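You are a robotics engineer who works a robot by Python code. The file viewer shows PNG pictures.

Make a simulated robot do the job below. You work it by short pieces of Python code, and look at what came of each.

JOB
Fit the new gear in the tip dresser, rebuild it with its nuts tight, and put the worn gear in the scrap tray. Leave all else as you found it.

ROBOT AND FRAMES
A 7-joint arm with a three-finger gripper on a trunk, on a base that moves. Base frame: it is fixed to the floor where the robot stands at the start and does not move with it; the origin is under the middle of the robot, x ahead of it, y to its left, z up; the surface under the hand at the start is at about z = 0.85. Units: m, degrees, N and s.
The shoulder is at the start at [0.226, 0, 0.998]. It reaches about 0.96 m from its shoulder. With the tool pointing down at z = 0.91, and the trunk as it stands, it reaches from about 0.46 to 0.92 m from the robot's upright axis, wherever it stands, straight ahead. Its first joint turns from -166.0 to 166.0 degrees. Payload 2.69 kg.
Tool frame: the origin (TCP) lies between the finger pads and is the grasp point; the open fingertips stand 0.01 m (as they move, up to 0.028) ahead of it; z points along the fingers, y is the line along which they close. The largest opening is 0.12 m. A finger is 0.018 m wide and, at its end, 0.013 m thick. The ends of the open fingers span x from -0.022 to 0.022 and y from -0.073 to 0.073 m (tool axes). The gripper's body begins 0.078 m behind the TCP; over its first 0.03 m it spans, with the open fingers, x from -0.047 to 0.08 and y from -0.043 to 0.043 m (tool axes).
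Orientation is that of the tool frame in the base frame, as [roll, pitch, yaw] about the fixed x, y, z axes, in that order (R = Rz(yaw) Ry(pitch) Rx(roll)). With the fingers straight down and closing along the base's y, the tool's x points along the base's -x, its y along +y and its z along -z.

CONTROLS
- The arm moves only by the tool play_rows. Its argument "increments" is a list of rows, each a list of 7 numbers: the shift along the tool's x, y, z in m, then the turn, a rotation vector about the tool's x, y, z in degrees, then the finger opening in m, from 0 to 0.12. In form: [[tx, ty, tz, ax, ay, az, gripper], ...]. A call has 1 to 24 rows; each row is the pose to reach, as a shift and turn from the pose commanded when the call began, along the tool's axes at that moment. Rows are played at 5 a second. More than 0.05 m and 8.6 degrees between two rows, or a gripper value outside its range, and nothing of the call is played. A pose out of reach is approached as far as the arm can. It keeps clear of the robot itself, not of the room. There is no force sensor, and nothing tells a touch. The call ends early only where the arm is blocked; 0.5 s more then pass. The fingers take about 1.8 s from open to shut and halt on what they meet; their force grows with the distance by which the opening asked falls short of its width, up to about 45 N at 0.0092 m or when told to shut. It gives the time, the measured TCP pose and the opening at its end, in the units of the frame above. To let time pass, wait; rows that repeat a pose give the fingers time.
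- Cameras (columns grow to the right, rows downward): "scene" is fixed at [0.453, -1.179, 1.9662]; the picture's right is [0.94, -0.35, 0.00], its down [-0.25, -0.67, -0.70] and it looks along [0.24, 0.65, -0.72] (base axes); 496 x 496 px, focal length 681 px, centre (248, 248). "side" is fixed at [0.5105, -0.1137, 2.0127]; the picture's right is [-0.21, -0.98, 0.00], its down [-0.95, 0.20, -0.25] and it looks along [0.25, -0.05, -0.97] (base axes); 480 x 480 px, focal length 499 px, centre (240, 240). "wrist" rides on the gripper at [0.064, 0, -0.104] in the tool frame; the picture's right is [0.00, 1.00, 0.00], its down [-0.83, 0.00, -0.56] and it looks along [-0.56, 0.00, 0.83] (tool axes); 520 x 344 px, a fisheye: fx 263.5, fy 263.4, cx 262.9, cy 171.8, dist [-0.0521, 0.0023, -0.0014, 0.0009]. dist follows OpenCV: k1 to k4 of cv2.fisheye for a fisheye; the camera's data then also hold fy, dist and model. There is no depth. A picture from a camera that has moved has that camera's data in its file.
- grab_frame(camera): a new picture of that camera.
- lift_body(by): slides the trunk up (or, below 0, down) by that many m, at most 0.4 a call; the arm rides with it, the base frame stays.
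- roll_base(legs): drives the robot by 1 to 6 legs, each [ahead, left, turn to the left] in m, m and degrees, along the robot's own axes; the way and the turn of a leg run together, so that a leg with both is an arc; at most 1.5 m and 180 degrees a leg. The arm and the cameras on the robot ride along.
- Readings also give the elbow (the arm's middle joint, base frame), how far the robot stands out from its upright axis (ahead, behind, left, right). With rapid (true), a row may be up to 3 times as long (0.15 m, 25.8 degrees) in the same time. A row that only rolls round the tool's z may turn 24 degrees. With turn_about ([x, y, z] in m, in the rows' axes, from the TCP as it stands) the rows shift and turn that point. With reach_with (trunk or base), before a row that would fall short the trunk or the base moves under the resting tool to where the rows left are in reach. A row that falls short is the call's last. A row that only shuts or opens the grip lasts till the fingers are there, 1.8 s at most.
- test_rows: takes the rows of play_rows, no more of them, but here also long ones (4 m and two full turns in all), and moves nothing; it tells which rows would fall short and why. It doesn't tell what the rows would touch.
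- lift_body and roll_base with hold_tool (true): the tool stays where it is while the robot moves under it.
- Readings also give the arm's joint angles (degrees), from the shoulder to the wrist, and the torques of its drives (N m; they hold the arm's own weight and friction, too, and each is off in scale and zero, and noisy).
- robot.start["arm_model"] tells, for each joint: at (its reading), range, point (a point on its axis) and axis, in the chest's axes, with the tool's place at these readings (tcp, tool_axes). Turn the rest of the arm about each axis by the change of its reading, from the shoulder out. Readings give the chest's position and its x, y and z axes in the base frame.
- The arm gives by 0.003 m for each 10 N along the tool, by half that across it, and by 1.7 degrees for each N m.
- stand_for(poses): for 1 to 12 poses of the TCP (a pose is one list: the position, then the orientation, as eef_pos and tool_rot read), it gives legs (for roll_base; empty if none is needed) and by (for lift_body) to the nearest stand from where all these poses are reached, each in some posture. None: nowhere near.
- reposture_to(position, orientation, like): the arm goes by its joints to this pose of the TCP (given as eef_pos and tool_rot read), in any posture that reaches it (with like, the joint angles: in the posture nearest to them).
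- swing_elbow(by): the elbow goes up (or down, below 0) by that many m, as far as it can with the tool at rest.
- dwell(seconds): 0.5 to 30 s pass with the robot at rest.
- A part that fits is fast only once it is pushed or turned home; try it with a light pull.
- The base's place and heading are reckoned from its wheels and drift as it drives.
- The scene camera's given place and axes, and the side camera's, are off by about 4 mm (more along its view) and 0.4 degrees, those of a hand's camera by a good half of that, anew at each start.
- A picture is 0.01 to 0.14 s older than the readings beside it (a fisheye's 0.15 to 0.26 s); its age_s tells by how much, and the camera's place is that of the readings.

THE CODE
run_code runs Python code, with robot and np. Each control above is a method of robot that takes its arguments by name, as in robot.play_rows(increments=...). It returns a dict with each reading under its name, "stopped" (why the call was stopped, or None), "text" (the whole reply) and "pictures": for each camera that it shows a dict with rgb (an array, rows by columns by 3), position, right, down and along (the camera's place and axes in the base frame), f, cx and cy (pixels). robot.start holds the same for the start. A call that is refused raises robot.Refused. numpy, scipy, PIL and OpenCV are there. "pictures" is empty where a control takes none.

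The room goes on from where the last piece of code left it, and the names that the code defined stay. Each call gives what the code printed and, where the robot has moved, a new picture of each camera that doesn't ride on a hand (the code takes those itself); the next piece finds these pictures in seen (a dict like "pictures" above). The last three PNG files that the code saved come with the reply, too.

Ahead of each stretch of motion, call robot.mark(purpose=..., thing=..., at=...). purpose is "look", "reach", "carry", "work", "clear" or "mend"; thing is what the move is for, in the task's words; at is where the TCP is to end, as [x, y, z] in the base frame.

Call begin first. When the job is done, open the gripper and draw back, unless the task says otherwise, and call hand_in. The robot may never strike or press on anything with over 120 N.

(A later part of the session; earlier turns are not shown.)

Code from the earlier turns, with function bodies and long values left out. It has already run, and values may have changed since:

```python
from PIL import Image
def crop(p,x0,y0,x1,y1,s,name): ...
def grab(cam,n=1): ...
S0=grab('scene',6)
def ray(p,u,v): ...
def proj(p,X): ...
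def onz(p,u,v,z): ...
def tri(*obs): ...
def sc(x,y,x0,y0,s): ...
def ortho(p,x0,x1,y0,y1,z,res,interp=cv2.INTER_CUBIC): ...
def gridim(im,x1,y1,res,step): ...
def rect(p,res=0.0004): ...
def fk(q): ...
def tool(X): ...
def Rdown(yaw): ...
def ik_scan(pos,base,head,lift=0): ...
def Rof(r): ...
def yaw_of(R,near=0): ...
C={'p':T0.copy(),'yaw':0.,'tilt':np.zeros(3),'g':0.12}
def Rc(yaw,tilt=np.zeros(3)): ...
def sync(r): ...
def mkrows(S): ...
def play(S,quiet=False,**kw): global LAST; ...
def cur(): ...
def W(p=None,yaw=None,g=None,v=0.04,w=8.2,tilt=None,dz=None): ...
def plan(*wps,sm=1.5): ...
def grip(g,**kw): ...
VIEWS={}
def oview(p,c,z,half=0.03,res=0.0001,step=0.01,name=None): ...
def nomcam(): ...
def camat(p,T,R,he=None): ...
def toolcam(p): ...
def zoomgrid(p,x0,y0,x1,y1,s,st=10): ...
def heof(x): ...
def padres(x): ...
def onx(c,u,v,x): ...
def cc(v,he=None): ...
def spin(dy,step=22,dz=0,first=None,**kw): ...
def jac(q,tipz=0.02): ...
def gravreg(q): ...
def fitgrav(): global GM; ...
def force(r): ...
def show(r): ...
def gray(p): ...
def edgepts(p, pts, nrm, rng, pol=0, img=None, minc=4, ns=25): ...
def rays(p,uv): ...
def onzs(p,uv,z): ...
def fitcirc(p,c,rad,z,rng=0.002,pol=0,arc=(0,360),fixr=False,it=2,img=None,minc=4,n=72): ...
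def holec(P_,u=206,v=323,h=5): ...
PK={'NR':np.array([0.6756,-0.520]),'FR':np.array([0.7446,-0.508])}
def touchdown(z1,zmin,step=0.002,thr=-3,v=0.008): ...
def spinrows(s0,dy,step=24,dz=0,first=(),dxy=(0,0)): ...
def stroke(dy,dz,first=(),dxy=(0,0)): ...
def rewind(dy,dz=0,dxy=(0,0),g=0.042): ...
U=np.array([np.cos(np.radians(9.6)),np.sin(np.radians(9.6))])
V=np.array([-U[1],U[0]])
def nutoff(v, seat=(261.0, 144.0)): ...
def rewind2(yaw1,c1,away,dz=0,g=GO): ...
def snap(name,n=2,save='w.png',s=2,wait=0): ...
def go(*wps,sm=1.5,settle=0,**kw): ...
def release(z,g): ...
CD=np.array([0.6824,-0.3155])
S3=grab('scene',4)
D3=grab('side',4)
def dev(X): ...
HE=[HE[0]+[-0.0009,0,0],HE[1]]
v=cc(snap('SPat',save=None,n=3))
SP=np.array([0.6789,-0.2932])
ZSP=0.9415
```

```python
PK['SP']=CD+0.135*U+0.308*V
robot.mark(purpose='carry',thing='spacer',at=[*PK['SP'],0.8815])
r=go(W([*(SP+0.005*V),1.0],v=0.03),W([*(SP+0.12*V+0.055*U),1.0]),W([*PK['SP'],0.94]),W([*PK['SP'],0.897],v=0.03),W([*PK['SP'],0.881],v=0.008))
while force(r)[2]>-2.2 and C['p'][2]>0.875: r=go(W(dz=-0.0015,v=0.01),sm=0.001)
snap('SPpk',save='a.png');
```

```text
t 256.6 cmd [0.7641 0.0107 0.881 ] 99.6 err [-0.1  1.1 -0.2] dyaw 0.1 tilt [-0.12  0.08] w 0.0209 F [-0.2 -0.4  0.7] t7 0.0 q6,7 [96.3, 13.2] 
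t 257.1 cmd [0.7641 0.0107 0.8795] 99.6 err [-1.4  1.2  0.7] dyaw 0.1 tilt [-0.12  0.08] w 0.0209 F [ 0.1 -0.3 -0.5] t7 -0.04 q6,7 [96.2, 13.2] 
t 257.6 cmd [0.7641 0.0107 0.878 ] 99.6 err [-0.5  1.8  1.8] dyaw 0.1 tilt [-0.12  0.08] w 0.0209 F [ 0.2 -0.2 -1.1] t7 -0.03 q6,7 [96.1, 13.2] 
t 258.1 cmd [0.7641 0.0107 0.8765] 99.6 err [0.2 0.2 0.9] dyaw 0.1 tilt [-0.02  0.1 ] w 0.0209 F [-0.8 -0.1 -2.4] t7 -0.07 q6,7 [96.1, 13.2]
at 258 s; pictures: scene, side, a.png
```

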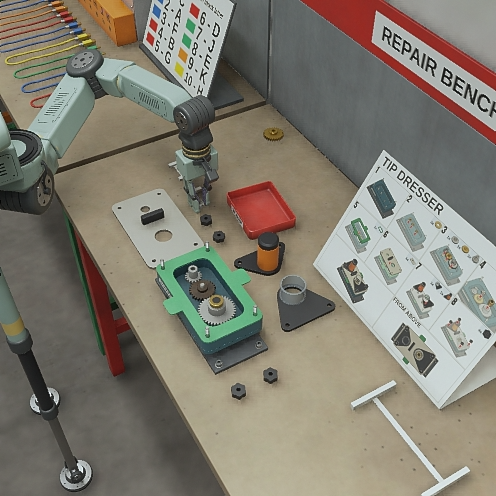

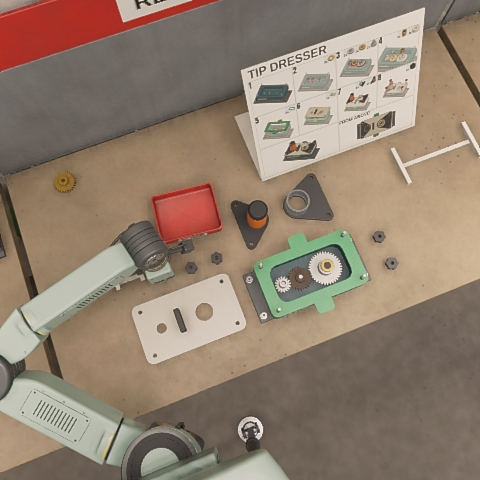

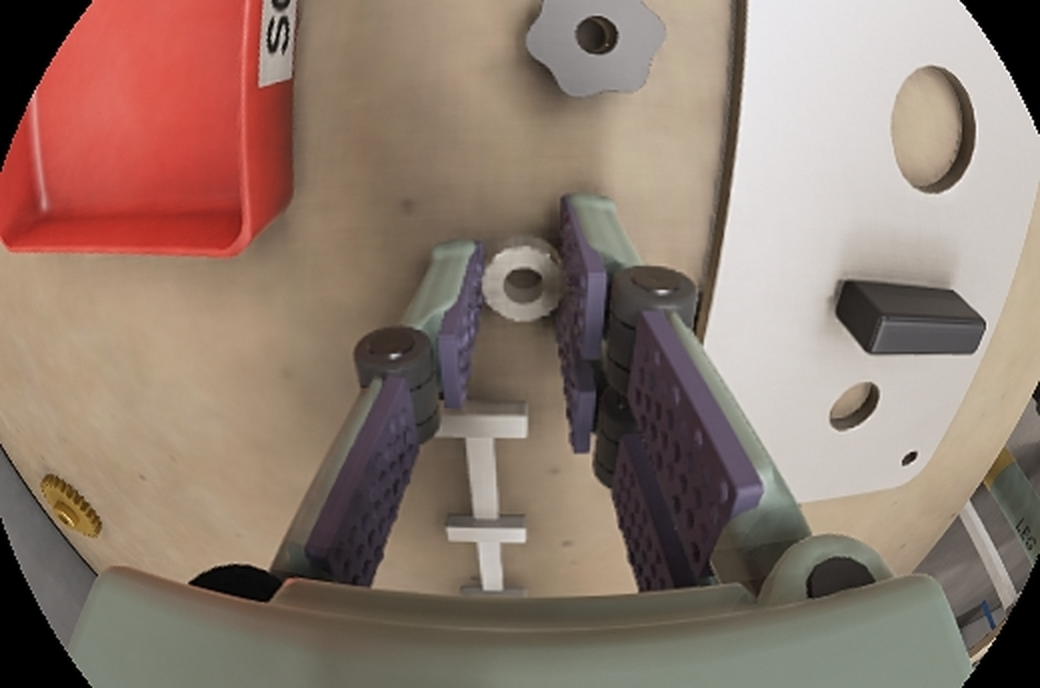

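```python
r=go(W(dz=-0.0015,v=0.01),sm=0.001)
if force(r)[2]>-3.5: r=go(W(dz=-0.0015,v=0.01),sm=0.001)
zc=C['p'][2]-force(r)[2]*0.00035;print('contact',zc)
robot.mark(purpose='clear',thing='spacer',at=[*PK['SP'],0.93])
release(zc+0.0005,0.034);snap('SPparked',save=None);ZSPK=zc
robot.mark(purpose='reach',thing='worn gear',at=[*SP,0.955])
r=go(W([*PK['SP'],0.94],v=0.03),W([*(SP+0.12*V+0.055*U),1.0]),W([*(SP+0.005*V),1.0]),W([*SP,0.955],v=0.02),settle=1)
v=cc(snap('WGhov',save='a.png',n=3))
Image.fromarray(zoomgrid(v,205,60,325,180,8,5)).save('b.png')
```

```text
t 258.6 cmd [0.7641 0.0107 0.875 ] 99.6 err [0.1 0.2 2.4] dyaw 0.1 tilt [-0.02  0.1 ] w 0.0209 F [ 0.5 -0.7 -8.1] t7 -0.02 q6,7 [96.0, 13.2] 
contact 0.8778318306847193
t 262.7 cmd [ 0.6789 -0.2932  0.955 ] 99.6 err [ 0.5 -1.8  2.1] dyaw 0.1 tilt [0.2  0.03] w 0.0338 F [-0.1 -0.3  0. ] t7 -0.08 q6,7 [95.9, -19.5]
at 263 s; pictures: scene, side, a.png, b.png
```

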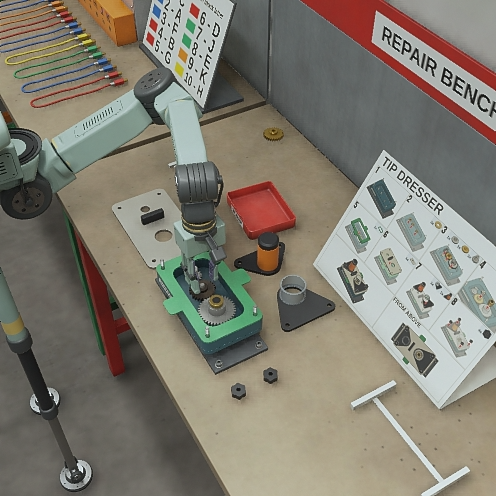

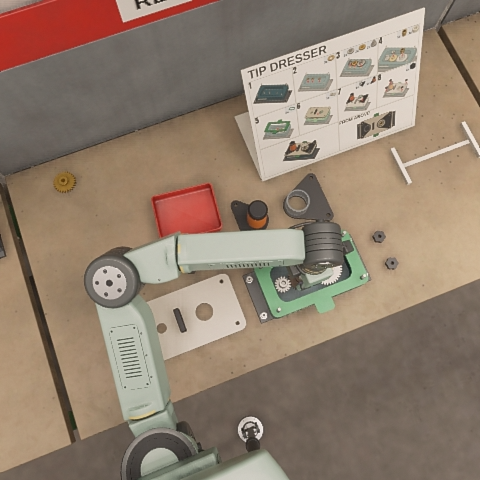

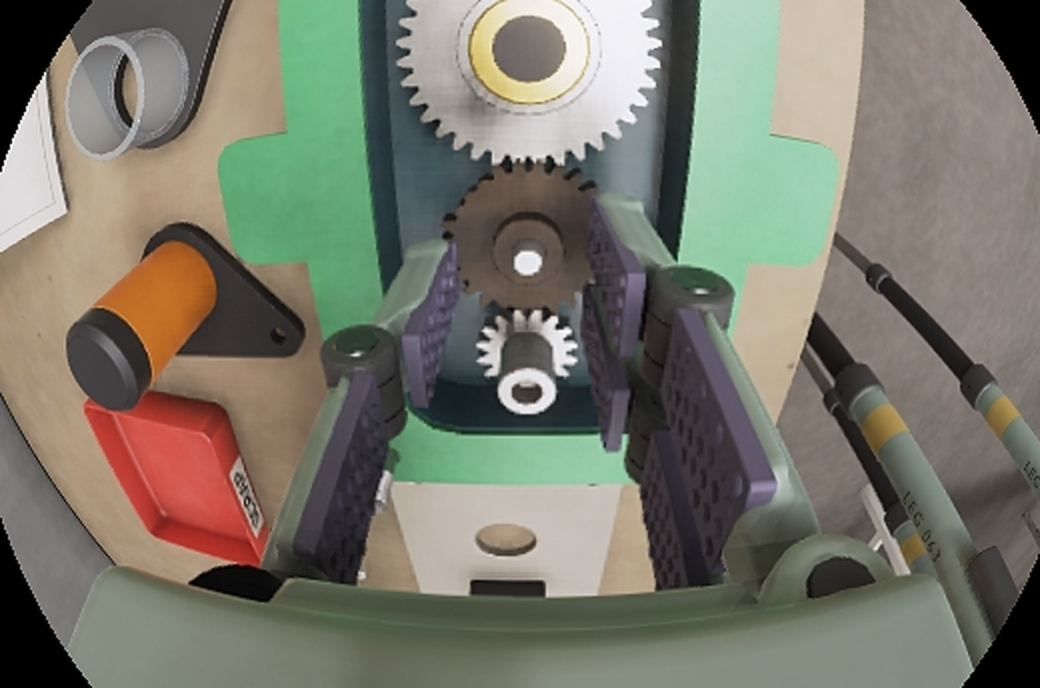

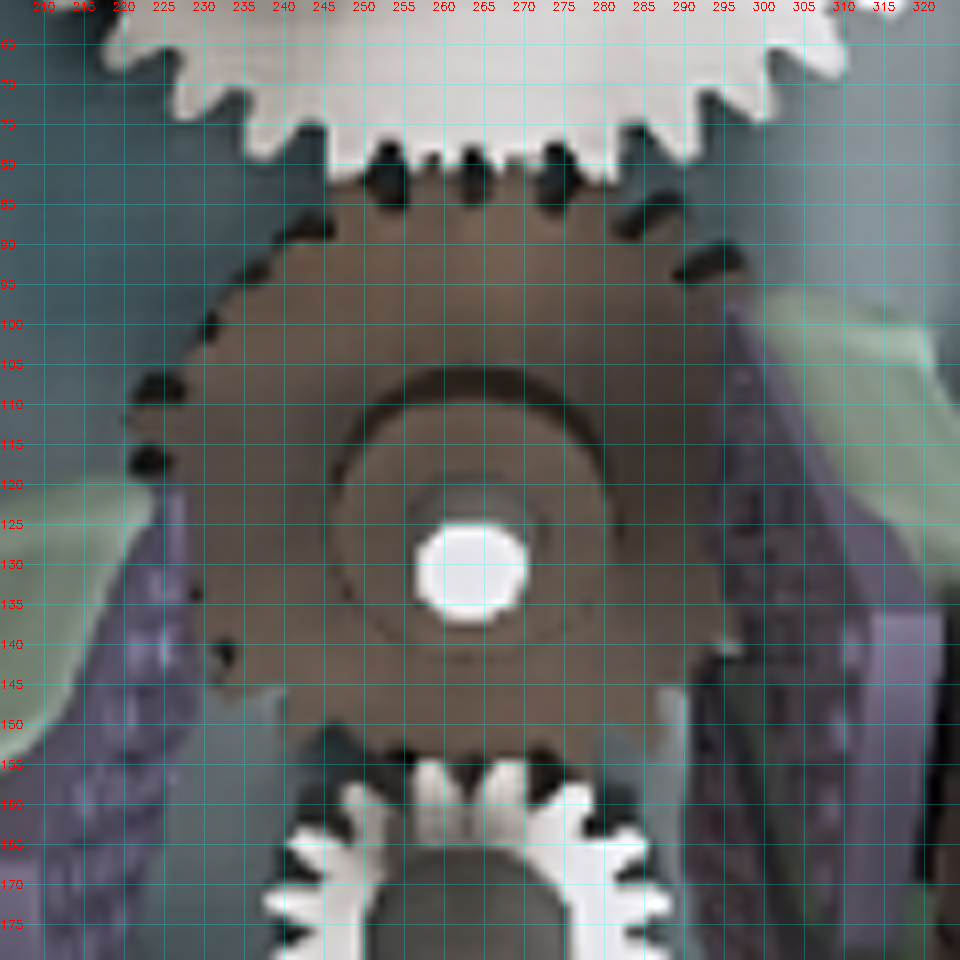

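```python
v=cc(VIEWS['WGhov']);a=fitcirc(v,SP+[-0.001,0],0.004,0.919,pol=-1,rng=0.0015);print(a['c'],a['r'],a['px'])
WG=a['c'].copy();ZWG=0.9345
robot.mark(purpose='reach',thing='worn gear',at=[*WG,ZWG])
r=go(W([*WG,ZWG],v=0.009),sm=1.0)
if force(r)[2]<-3: ZWG=C['p'][2]-force(r)[2]*0.00035+0.0007;r=go(W([*WG,ZWG],v=0.01),sm=0.001)
r=grip(0.012)
snap('WGgrip',save=None,n=3)
robot.mark(purpose='carry',thing='worn gear',at=[*WG,0.97])
r=go(W(dz=0.007,v=0.004),sm=0.5)
snap('WGup0',save=None,n=3)
if force(r)[2]<6: r=go(W(dz=0.03,v=0.008),sm=0.8,settle=1)
snap('WGup',save='a.png',n=3)
Image.fromarray(np.hstack([zoomgrid(VIEWS[n],205,60,320,200,4) for n in ['WGgrip','WGup0','WGup']])).save('b.png')
```

```text
[ 0.6769 -0.2918] 0.004000848892013705 [263.4174 131.0677]
t 263.9 cmd [ 0.6769 -0.2918  0.9345] 99.6 err [0.  1.  1.2] dyaw 0.1 tilt [0.2  0.03] w 0.0338 F [-0.1 -0.3 -1. ] t7 -0.05 q6,7 [94.0, -20.5] 
t 264.9 cmd [ 0.6769 -0.2918  0.9345] 99.6 err [1.  0.3 0.8] dyaw 0.2 tilt [0.3  0.05] w 0.021 F [-2.9 -0.1 -0.3] t7 -0.05 q6,7 [94.0, -20.5] 
t 265.8 cmd [ 0.6769 -0.2918  0.9415] 99.6 err [ 0.9  0.8 -0.6] dyaw 0.2 tilt [0.3  0.05] w 0.021 F [-5.8 -0.4  2.2] t7 -0.04 q6,7 [94.4, -20.5] 
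t 267.1 cmd [ 0.6769 -0.2918  0.9715] 99.6 err [0.1 0.1 0.5] dyaw 0.2 tilt [0.08 0.12] w 0.021 F [-0.6  0.3  1.3] t7 0.02 q6,7 [97.0, -19.4]
at 267 s; pictures: scene, side, a.png, b.png
```

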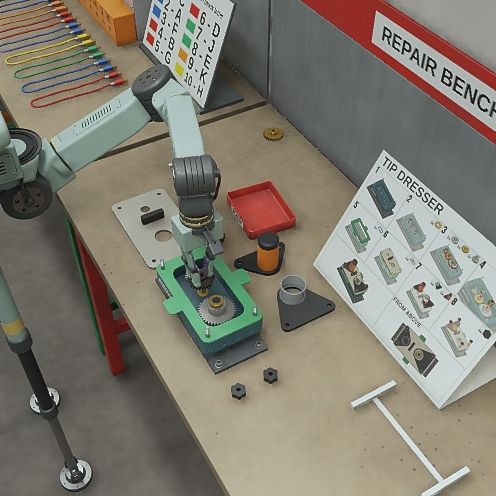

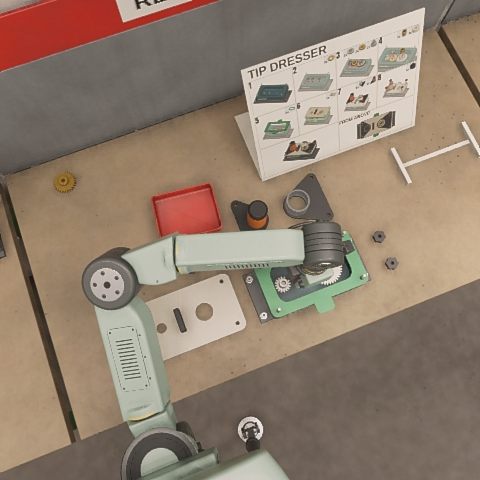

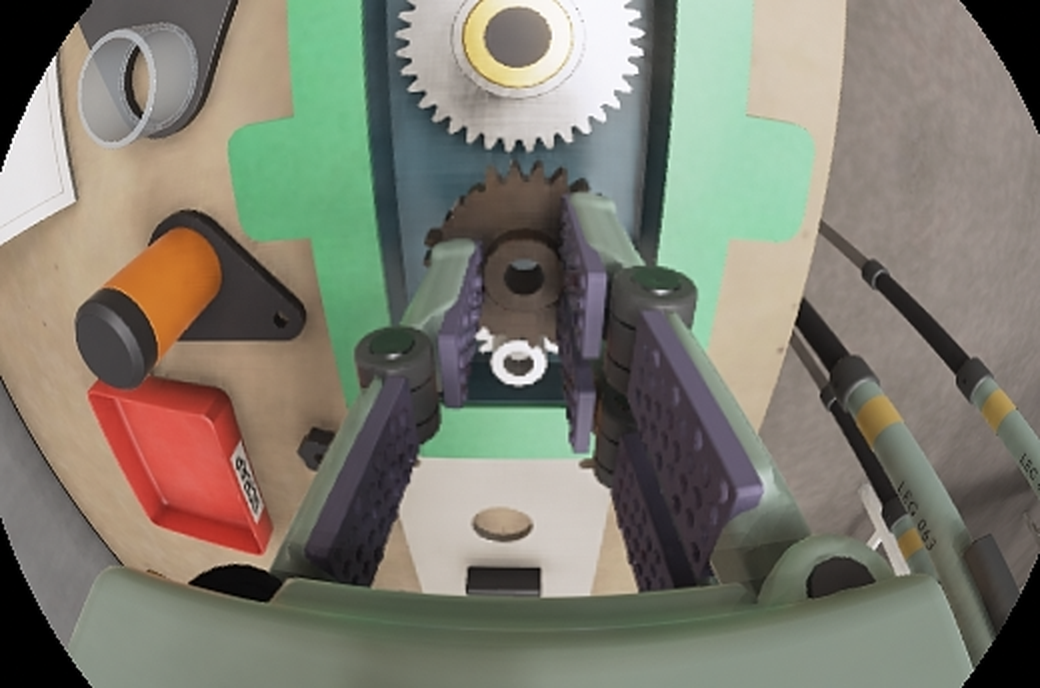

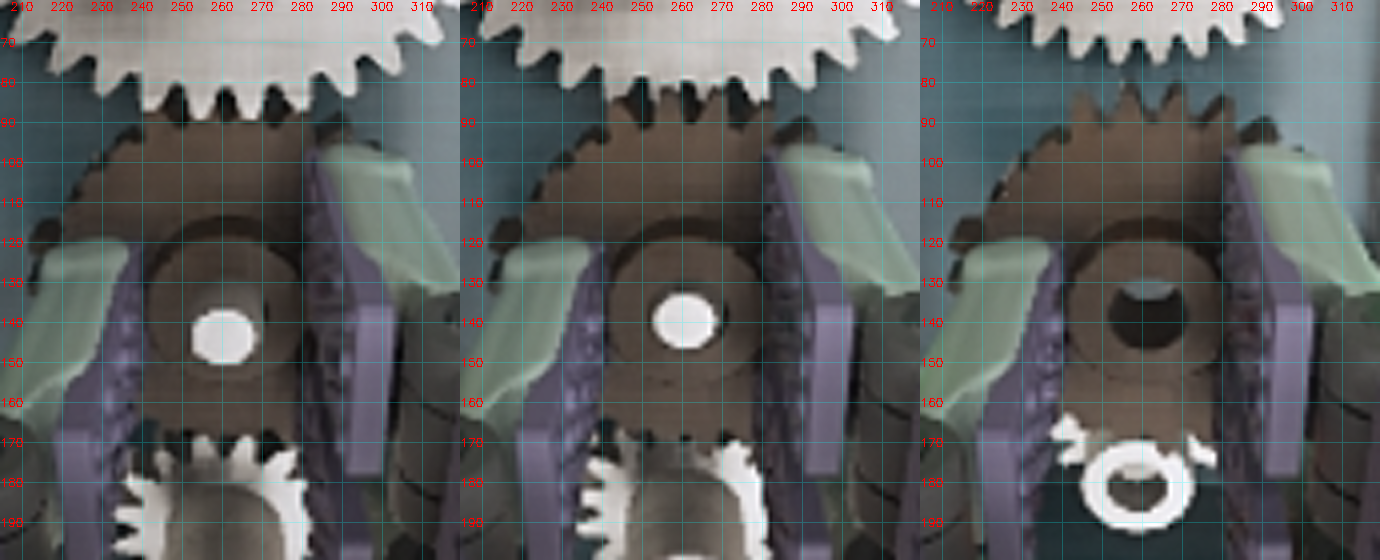

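```python
PK['WG']=np.array([0.885,0.075])
robot.mark(purpose='carry',thing='worn gear',at=[*PK['WG'],0.888])
r=go(W([*(WG+0.003*V),1.012],v=0.03),W([*(WG+0.11*V+0.085*U),1.012]),W([0.88,0.065,0.96]),W([*PK['WG'],0.905],v=0.028))
S4=grab('scene',4);D4=grab('side',4)
crop(S4,165,250,245,330,10,'a.png');crop(D4,260,235,360,315,9,'b.png');snap('WGpk0',save='c.png');
```

```text
t 270.8 cmd [0.885 0.075 0.905] 99.6 err [0.8 0.2 3.4] dyaw 0.2 tilt [-0.02  0.1 ] w 0.021 F [-0.3 -0.2  2. ] t7 -0.1 q6,7 [100.0, 33.9]
at 271 s; pictures: scene, side, a.png, b.png, c.png
```

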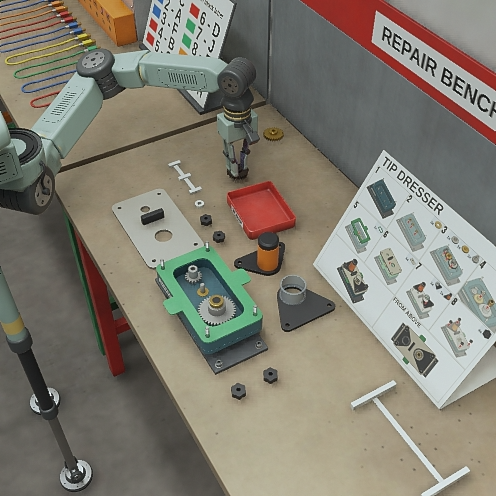

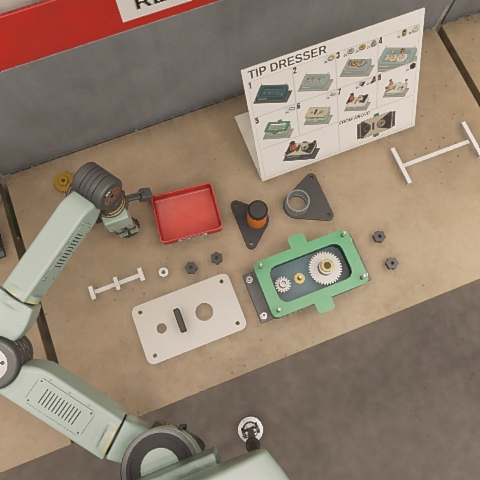

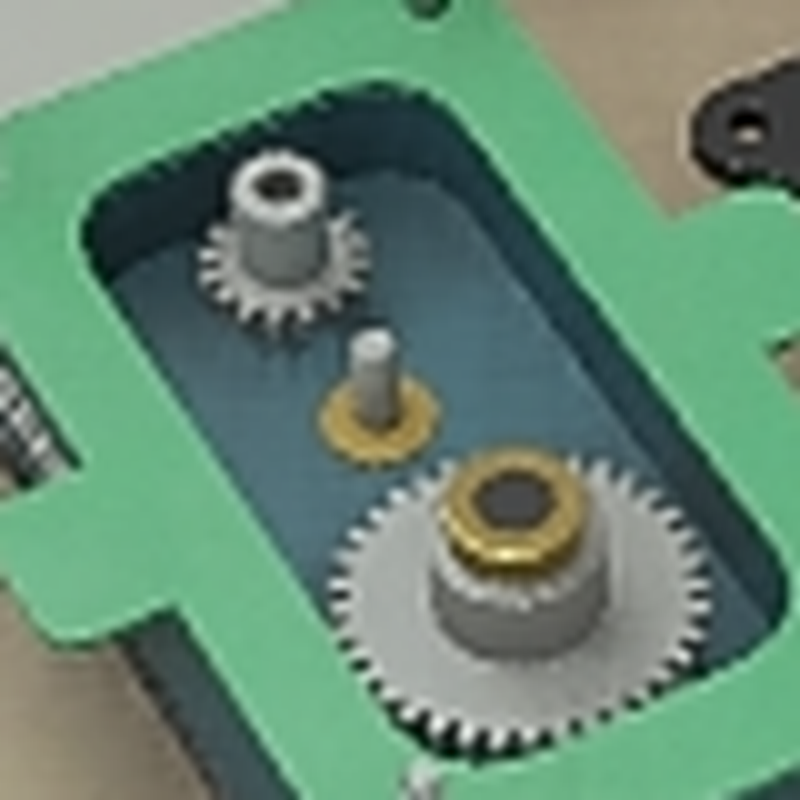

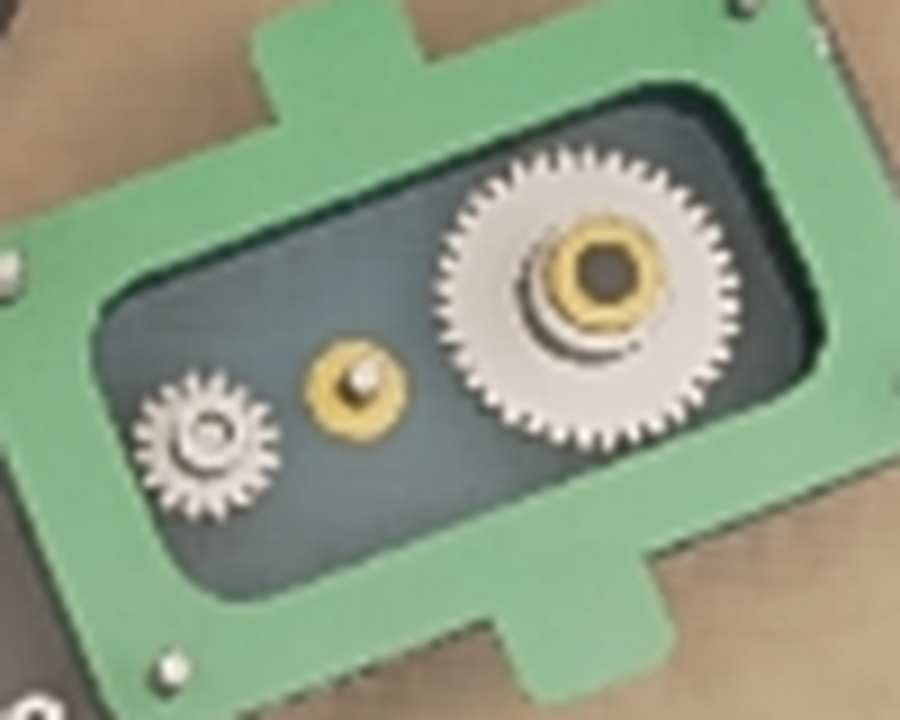

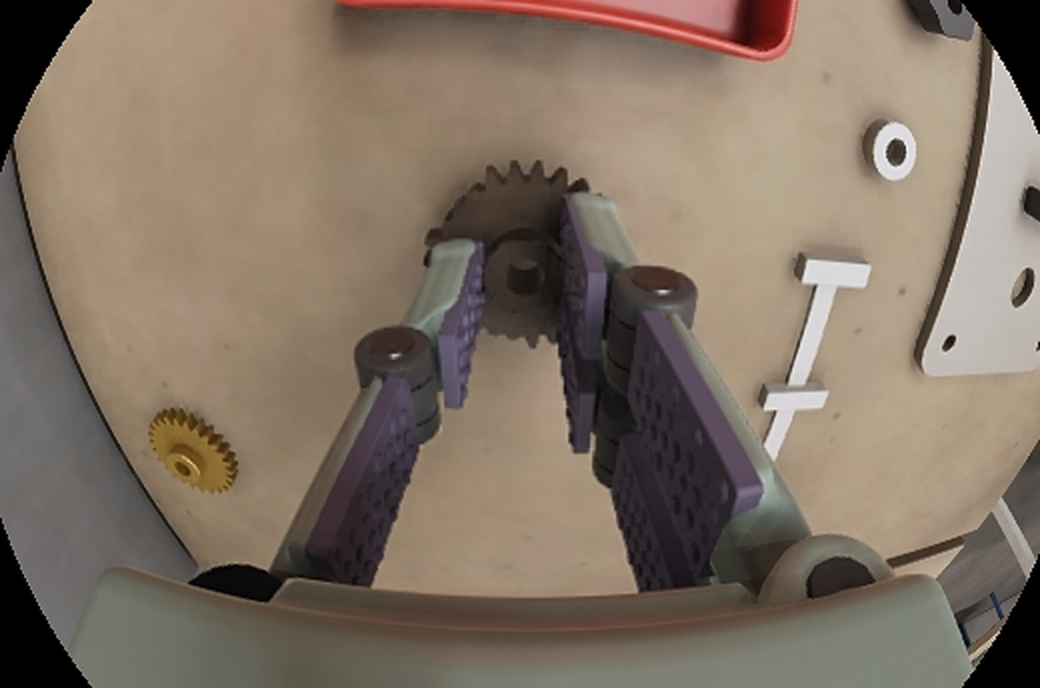

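```python
r=go(W([*PK['WG'],0.8865],v=0.009),sm=0.7)
while force(r)[2]>-2.5 and C['p'][2]>0.878: r=go(W(dz=-0.002,v=0.01),sm=0.001)
snap('WGpk',save=None)
v=cc(VIEWS['WGpk0'])
print('new gear',onz(v,91.3,234,0.865),tri((v,91.3,234),(cc(VIEWS['SPpk']),31,259)))
for uv in [(30,168),(60,229),(95,281)]: X=onz(v,*uv,0.849);print('wall foot',X,'u',(X[:2]-CD)@U)
print('gear u',(onz(v,91.3,234,0.865)[:2]-CD)@U)
Image.fromarray(np.hstack([zoomgrid(S4,260,0,496,200,3,20)[:600],zoomgrid(D4,0,0,260,200,3,20)])).save('a.png')
Image.fromarray(zoomgrid(v,0,130,140,300,6)).save('b.png')
```

```text
t 271.7 cmd [0.885  0.075  0.8865] 99.6 err [-1.6  0.7  1.7] dyaw 0.2 tilt [0.08 0.12] w 0.021 F [ 0.1 -0.3  1.6] t7 0.04 q6,7 [98.5, 33.5] 
t 272.1 cmd [0.885  0.075  0.8845] 99.6 err [-1.2  1.5  3.2] dyaw 0.2 tilt [-0.02  0.1 ] w 0.021 F [-0.1 -0.3 -1.4] t7 0.05 q6,7 [98.4, 33.5] 
t 272.6 cmd [0.885  0.075  0.8825] 99.6 err [-1.2  1.5  5.2] dyaw 0.3 tilt [0.08 0.12] w 0.021 F [ 0.2 -0.5 -6.7] t7 -0.03 q6,7 [98.4, 33.5] 
new gear [1.0335 0.209  0.865 ] (array([1.0365, 0.2133, 0.8619]), [0.0, 0.0])
wall foot [1.1207 0.1548 0.849 ] u 0.5105828853888771
wall foot [1.1043 0.2409 0.849 ] u 0.5087887113996041
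wall foot [1.0844 0.3466 0.849 ] u 0.5067786837963422
gear u 0.43362892267407993
at 273 s; pictures: scene, side, a.png, b.png
```

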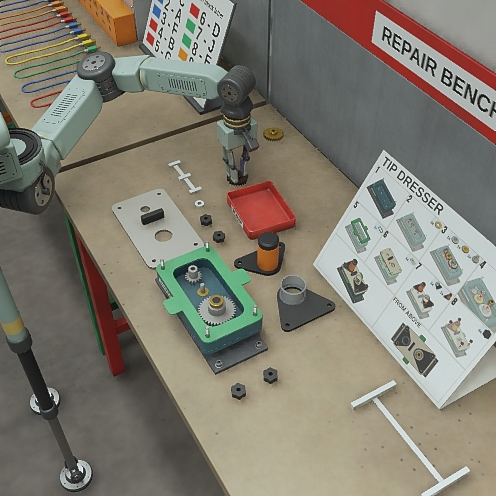

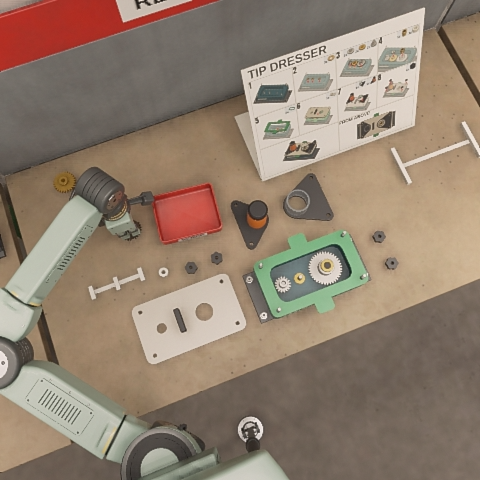

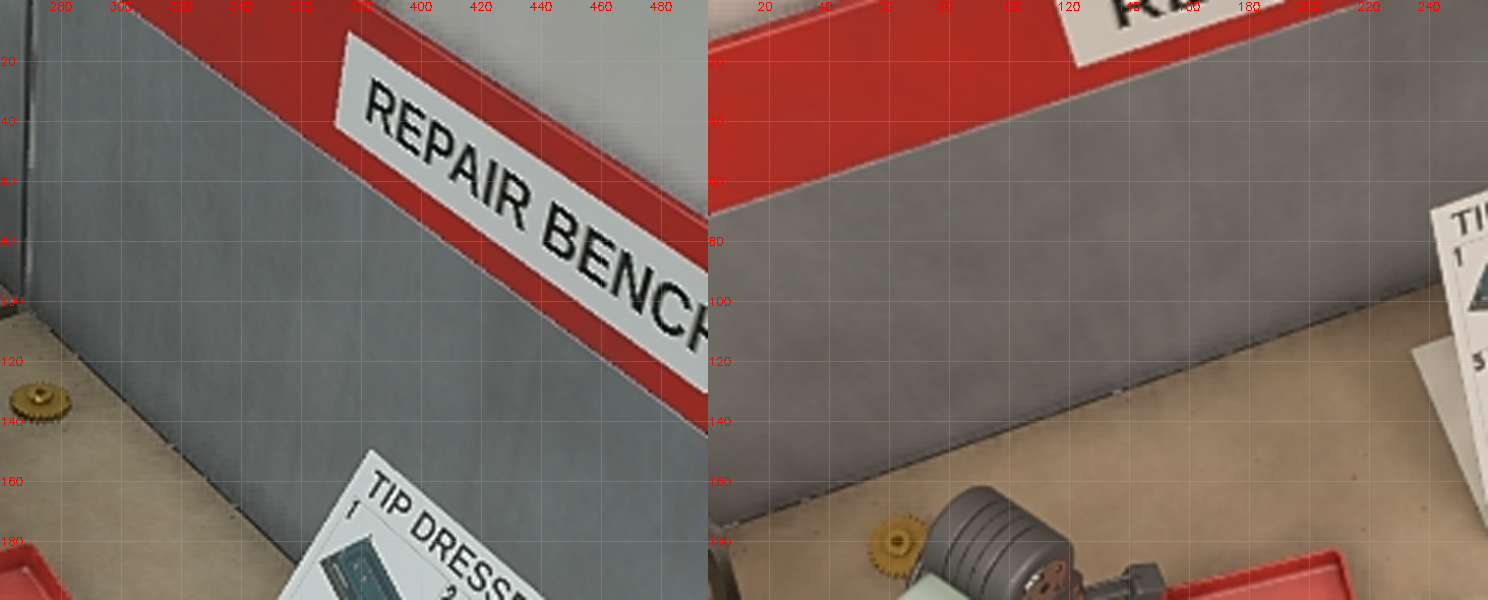

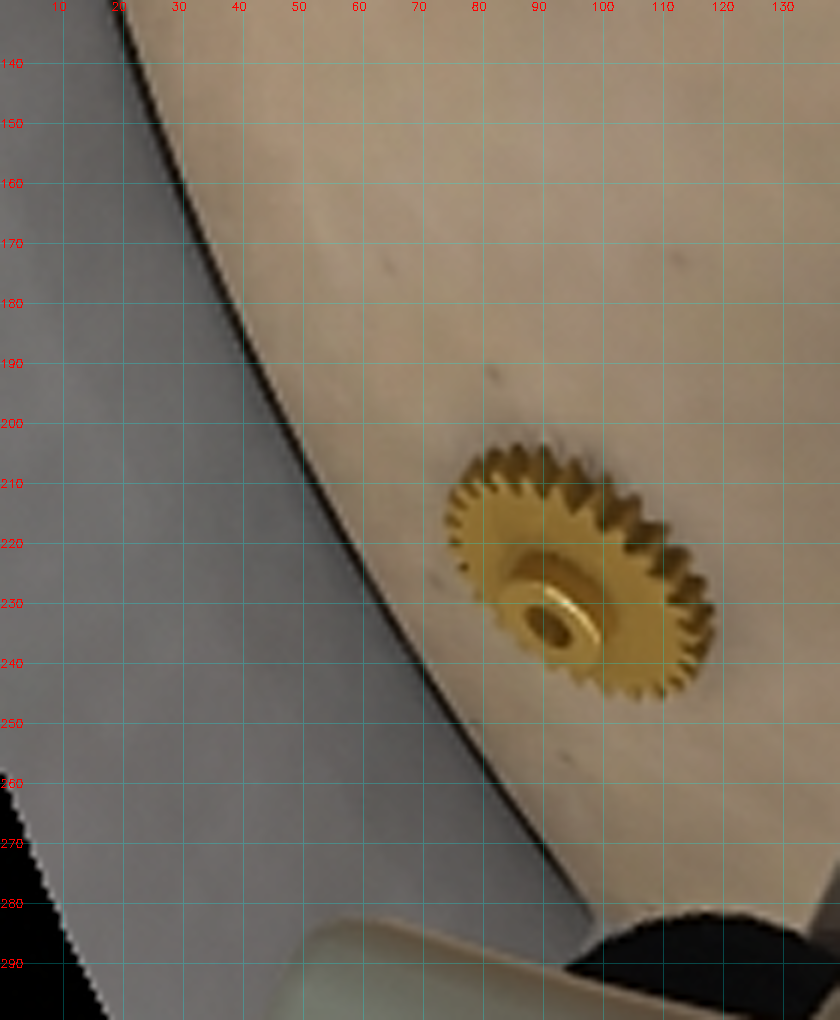

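```python
X,e=tri((S4,371.5,42),(D4,123,22));print('sign corner',X,e,(X[:2]-[0.6854,-0.310])@U, 'gear',(np.array([1.0426,0.2189])-[0.6854,-0.310])@U)
robot.mark(purpose='clear',thing='worn gear',at=[*PK['WG'],0.92])
release(0.885,0.036);snap('WGparked',save=None)
NG=np.array([1.0365,0.2125])
S=plan(W([*PK['WG'],0.915],v=0.025),W([0.91,0.095,0.935],v=0.035),W([*(NG-0.012*U),0.93],v=0.03),W([*NG,0.912],v=0.012))
S=np.vstack([S,S[-1:]]);e=S[-1].copy();e[2]=0.884
t=robot.test_rows(increments=mkrows(np.vstack([S,e])))['text'];print(len(S),t)
if 'every row' in t and (X[:2]-[0.6854,-0.310])@U>0.50:
    robot.mark(purpose='reach',thing='new gear',at=[*NG,0.912])
    r=play(S)
    v=cc(snap('NGhov',save='a.png',n=3))
    oview(v,NG,0.863,half=0.035,name='b.png')
```

```text
sign corner [ 1.1547 -0.0326  1.2347] [0.0006, 0.0006] 0.5090276594000441 gear 0.44040177457973084
13 every row is in reach
t 276.1 cmd [1.0365 0.2125 0.912 ] 99.6 err [-0.4  1.7  1.3] dyaw 0.2 tilt [-0.02  0.1 ] w 0.0357 F [ 0.1 -0.1 -0.1] t7 -0.06 q6,7 [101.7, 72.6]
at 276 s; pictures: scene, side, a.png, b.png
```

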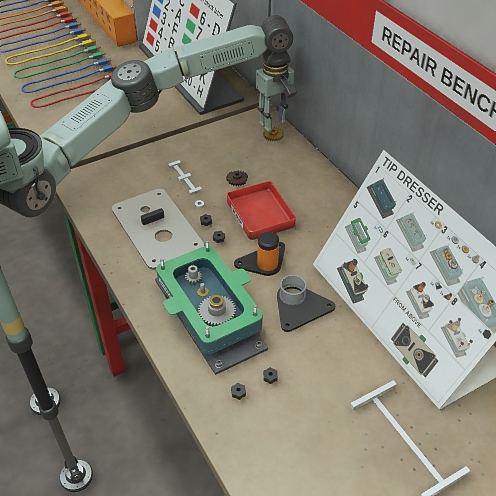

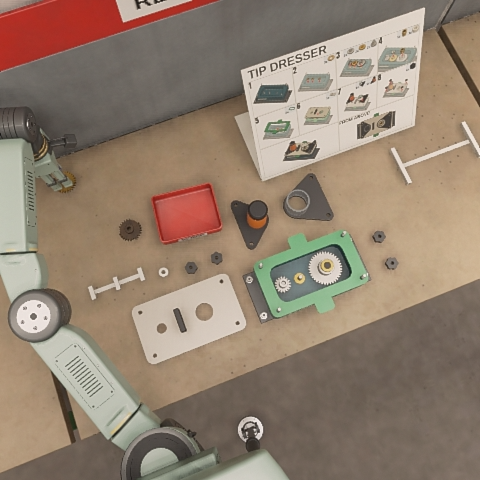

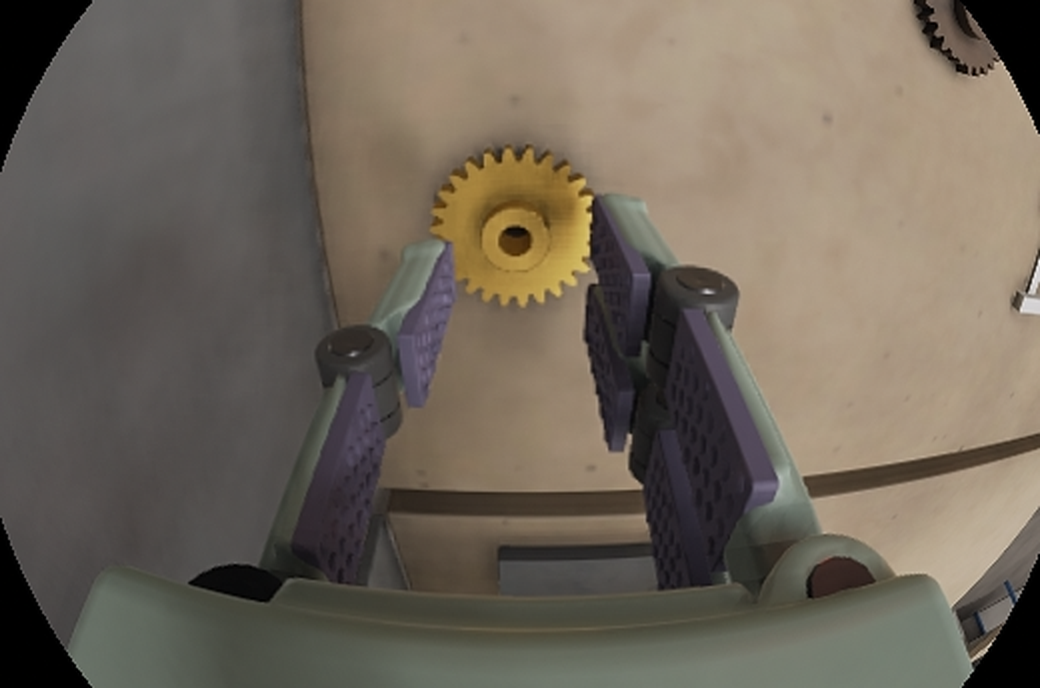

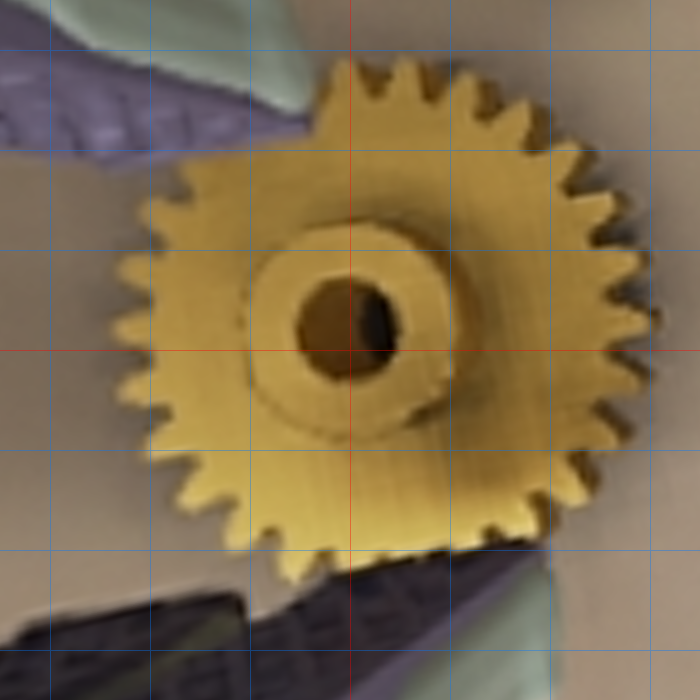

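```python
v=cc(VIEWS['NGhov']);a=fitcirc(v,NG+[0.002,0],0.0053,0.863,pol=1,rng=0.0015);NG=a['c'].copy();print(NG,a['r'])
robot.mark(purpose='reach',thing='new gear',at=[*NG,0.885])
r=go(W([*NG,0.90],v=0.012),W([*NG,0.885],v=0.008),sm=1.0)
if force(r)[2]<-3: r=go(W(dz=-force(r)[2]*0.00035+0.0005,v=0.01),sm=0.001)
r=grip(0.012)
snap('NGgrip',save=None,n=3)
Image.fromarray(np.hstack([zoomgrid(VIEWS[n],205,60,320,200,5) for n in ['WGup','NGgrip']])).save('b.png')
```

```text
[1.0385 0.2128] 0.0051400046800579606
t 277.3 cmd [1.0385 0.2128 0.885 ] 99.6 err [0.3 1.  0.9] dyaw 0.3 tilt [0.08 0.12] w 0.0357 F [ 0.1 -0.3 -0.4] t7 0.06 q6,7 [99.4, 71.7] 
t 278.3 cmd [1.0385 0.2128 0.885 ] 99.6 err [0.4 1.  0.9] dyaw 0.3 tilt [0.08 0.12] w 0.0204 F [-0.2 -0.5  0.2] t7 -0.01 q6,7 [99.4, 71.7]
at 278 s; pictures: scene, side, b.png
```

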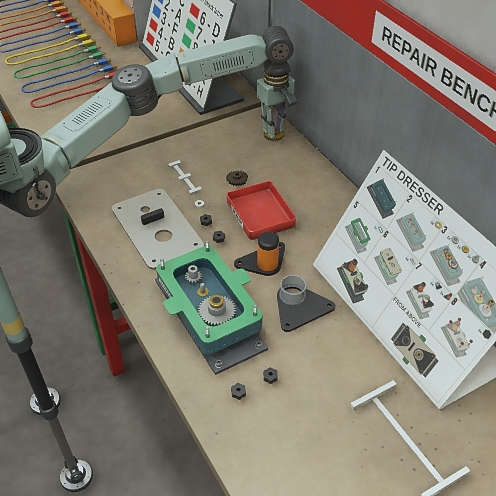

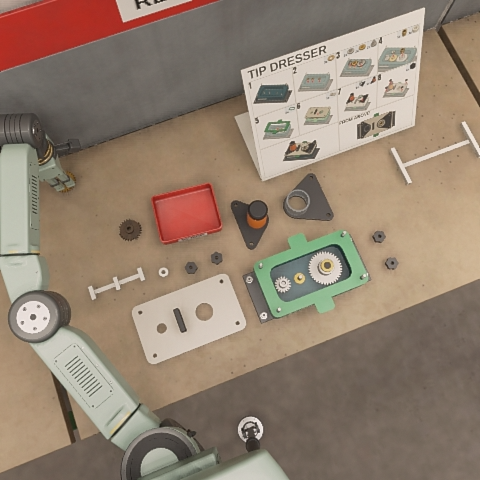

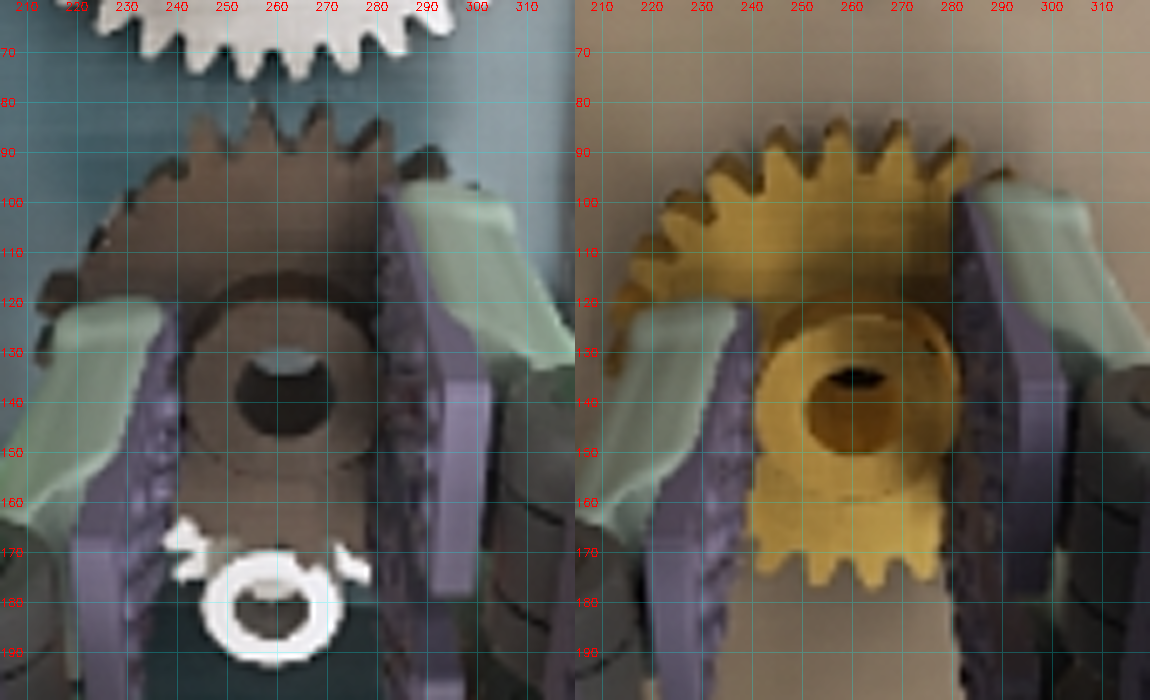

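```python
def inhand(name,rad,dep,pol,c0=(0,0),rng=0.002):
    p=VIEWS[name];v=camat(p,np.array([0,0,1.]),Rdown(180))   # tool x -> +x, tool y -> -y
    a=fitcirc(v,c0,rad,1-dep,pol=pol,rng=rng,it=3);return np.array([a['c'][0],-a['c'][1]]),a['r'],a['n'],a['px']
for n in ['WGup','NGgrip']:
    for d in (0.021,0.023): print(n,d,inhand(n,0.0053,d,1,(0 if n=='WGup' else -0.001,0)))
def toolxy(yaw,o): return (Rdown(yaw)@np.r_[o,0])[:2]
oNG=inhand('NGgrip',0.0053,0.022,1,(-0.001,0))[0]
PIN=np.array([0.6784,-0.2926]);YG=95.8
tgt=PIN-toolxy(YG,oNG);print(oNG,tgt)
robot.mark(purpose='carry',thing='new gear',at=[*tgt,0.934])
S=plan(W([*(NG-0.01*U),0.915],v=0.02),W([0.93,0.11,0.975]),W([*(WG+0.11*V+0.085*U),1.012],97),W([*(tgt+0.003*V),1.012],YG),W([*tgt,0.964],v=0.018))
S=np.vstack([S,S[-1:]])
t=robot.test_rows(increments=mkrows(S[:24]))['text'];print(len(S),t);assert 'every row' in t
r=play(S)
snap('NGover',save='a.png',n=3)
Image.fromarray(np.hstack([zoomgrid(VIEWS[n],205,0,320,215,4) for n in ['WGhov','NGover']])).save('b.png')
```

```text
WGup 0.021 (array([0.0008, 0.0007]), np.float64(0.005263286511018344), 56, array([261.5591, 138.3494]))
WGup 0.023 (array([-0.0002,  0.0007]), np.float64(0.0053507526987600605), 57, array([261.5546, 138.3385]))
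NGgrip 0.021 (array([-0.0014,  0.    ]), np.float64(0.005223167476110048), 58, array([260.3269, 142.1108]))
NGgrip 0.023 (array([-0.0024,  0.    ]), np.float64(0.005306778383297486), 58, array([260.3276, 142.1107]))
[-0.0019  0.    ] [ 0.6786 -0.2945]
23 every row is in reach
t 283.2 cmd [ 0.6786 -0.2945  0.964 ] 95.8 err [-0.   0.   0.6] dyaw 0.3 tilt [-0.19 -0.12] w 0.0204 F [-0.3  0.2  1.2] t7 0.02 q6,7 [97.0, -16.1]
at 283 s; pictures: scene, side, a.png, b.png
```

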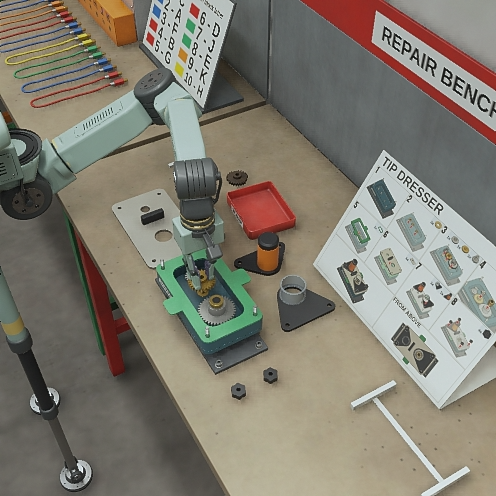

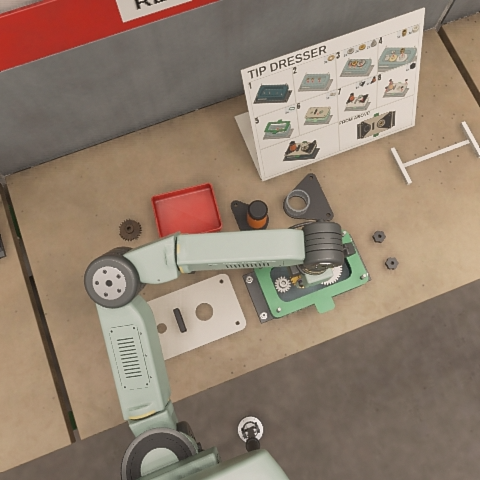

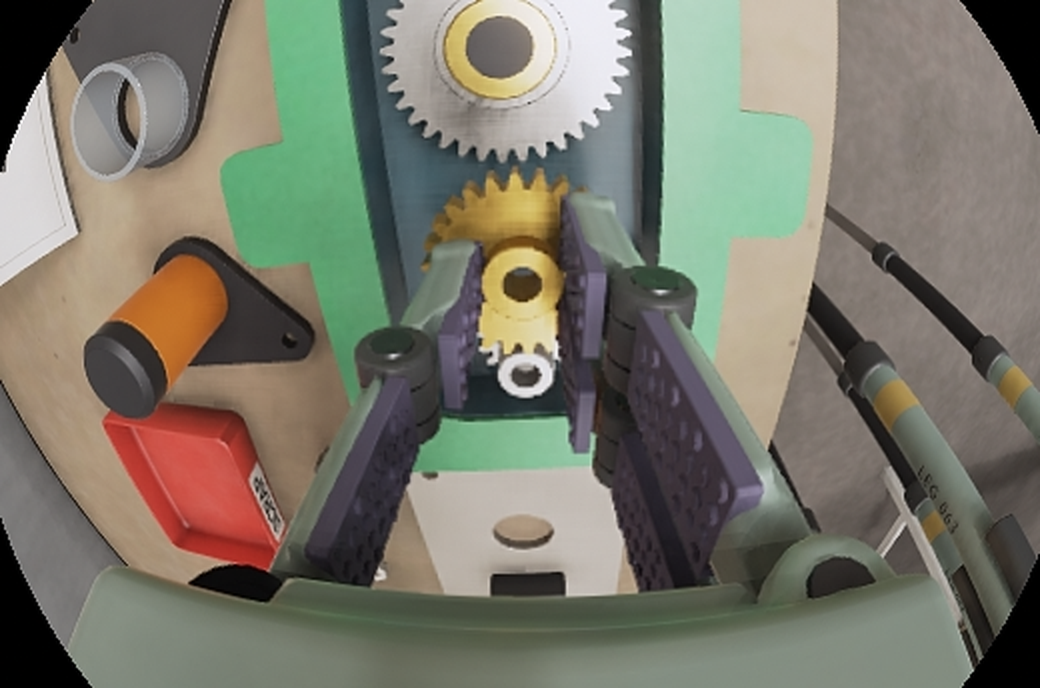

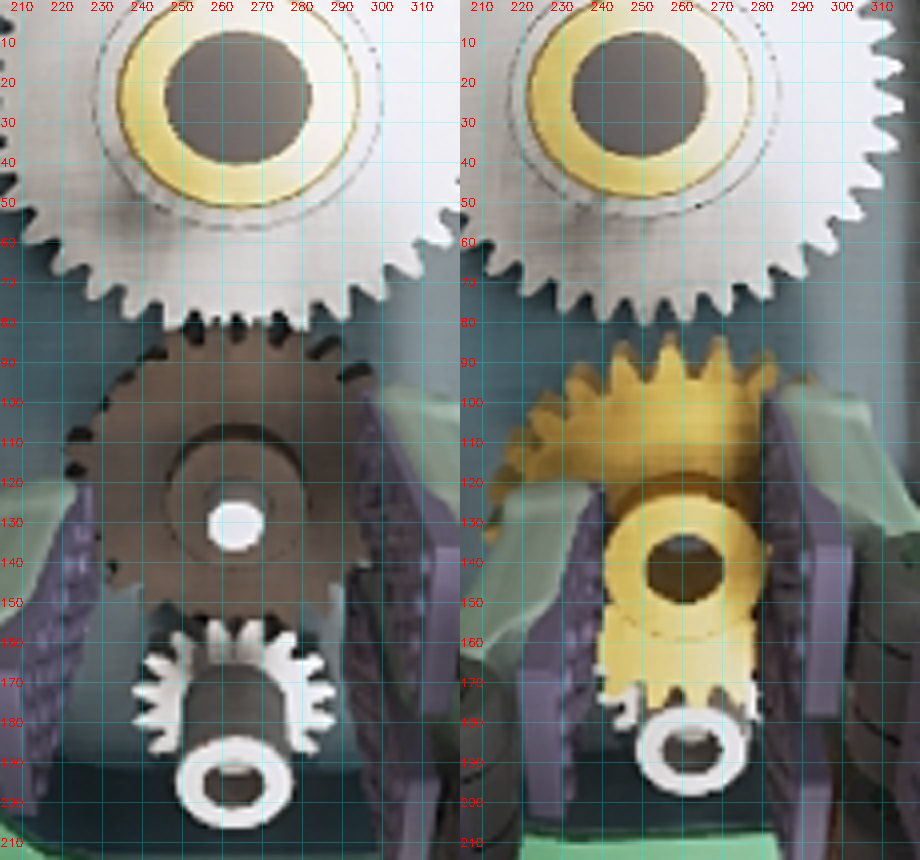

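```python
def hubs(name,zc=0.932,zp=0.9255):
    v=cc(VIEWS[name])
    a=fitcirc(v,CD-0.0385*V,0.009,zc,pol=1,rng=0.003,it=3);b=fitcirc(v,CD+0.0655*V,0.009,zp,pol=-1,rng=0.003,it=3)
    return a['c'],b['c'],a,b
for n in ['WGhov','WGup','SPhov','SPup','NGover']:
    a,b,A,B=hubs(n);print(n,dev(a),dev(b),'r',round(A['r'],4),round(B['r'],4),A['n'],B['n'],'dist',round(np.linalg.norm(a-b),4))
a,b,_,_=hubs('WGhov');pin0=fitcirc(cc(VIEWS['WGhov']),PIN+[-.001,0.001],0.004,0.919,pol=-1,rng=0.0015)['c']
e=(b-a)/np.linalg.norm(b-a);fr=(pin0-a)@e/np.linalg.norm(b-a);side=np.cross(e,pin0-a);print(fr,side)
def pinpos(name):
    a,b,_,_=hubs(name);e=(b-a)/np.linalg.norm(b-a);return a+fr*(b-a)+side*np.array([-e[1],e[0]])
oNG=inhand('NGover',0.0053,0.022,1,(-0.001,0))[0];print(oNG)
bore=C['p'][:2]+toolxy(YG,oNG);print('pin',pinpos('NGover'),'bore',bore,'miss mm',(pinpos('NGover')-bore)*1000)
print('check on worn gear, lifted straight:',(pinpos('WGup')-VIEWS['WGup']['C']['p'][:2]-toolxy(99.6,inhand('WGup',0.0053,0.023,1)[0]))*1000)
```

```text
WGhov [-0.0011 -0.038 ] [-0.0016  0.0667] r 0.0086 0.0094 72 71 dist 0.1047
WGup [-0.0001 -0.0397] [-0.0006  0.0686] r 0.0088 0.0096 72 58 dist 0.1083
SPhov [ 0.001  -0.0395] [0.0003 0.0661] r 0.0086 0.0094 72 68 dist 0.1056
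SPup [-0.0005 -0.0396] [-0.001   0.0678] r 0.0088 0.0096 72 71 dist 0.1074
NGover [ 0.0016 -0.04  ] [0.0012 0.0654] r 0.0086 0.0094 72 66 dist 0.1054
0.5948564084577697 9.979844375639958e-05
[-0.0019  0.0002]
pin [ 0.6799 -0.2929] bore [ 0.6782 -0.2927] miss mm [ 1.6415 -0.2015]
check on worn gear, lifted straight: [1.6146 0.5672]
at 283 s; pictures: none, as the robot has not moved
```

```python
tgt=C['p'][:2]+[0.0015,-0.0002]
robot.mark(purpose='carry',thing='new gear',at=[*tgt,0.933])
r=go(W([*tgt,0.959],v=0.005),W([*tgt,0.950],v=0.005),sm=0.6)
if force(r)[2]>-3:
    r=go(W([*tgt,0.940],v=0.005),sm=0.5)
    if force(r)[2]>-3:
        r=go(W([*tgt,0.934],v=0.004),sm=0.5)
        robot.mark(purpose='work',thing='new gear',at=[*tgt,0.931])
        while force(r)[2]>-5 and C['p'][2]>0.927: r=go(W(dz=-0.002,v=0.01),sm=0.001)
snap('NGin',save='a.png',n=3)
Image.fromarray(np.hstack([zoomgrid(VIEWS[n],205,0,320,215,4) for n in ['WGgrip','NGin']])).save('b.png')
```

```text
t 284.2 cmd [ 0.6801 -0.2947  0.95  ] 95.8 err [-1.8  0.4  6.5] dyaw 0.3 tilt [-0.08 -0.21] w 0.0204 F [ -0.5  -0.6 -11.9] t7 -0.05 q6,7 [96.3, -16.1]
at 284 s; pictures: scene, side, a.png, b.png
```

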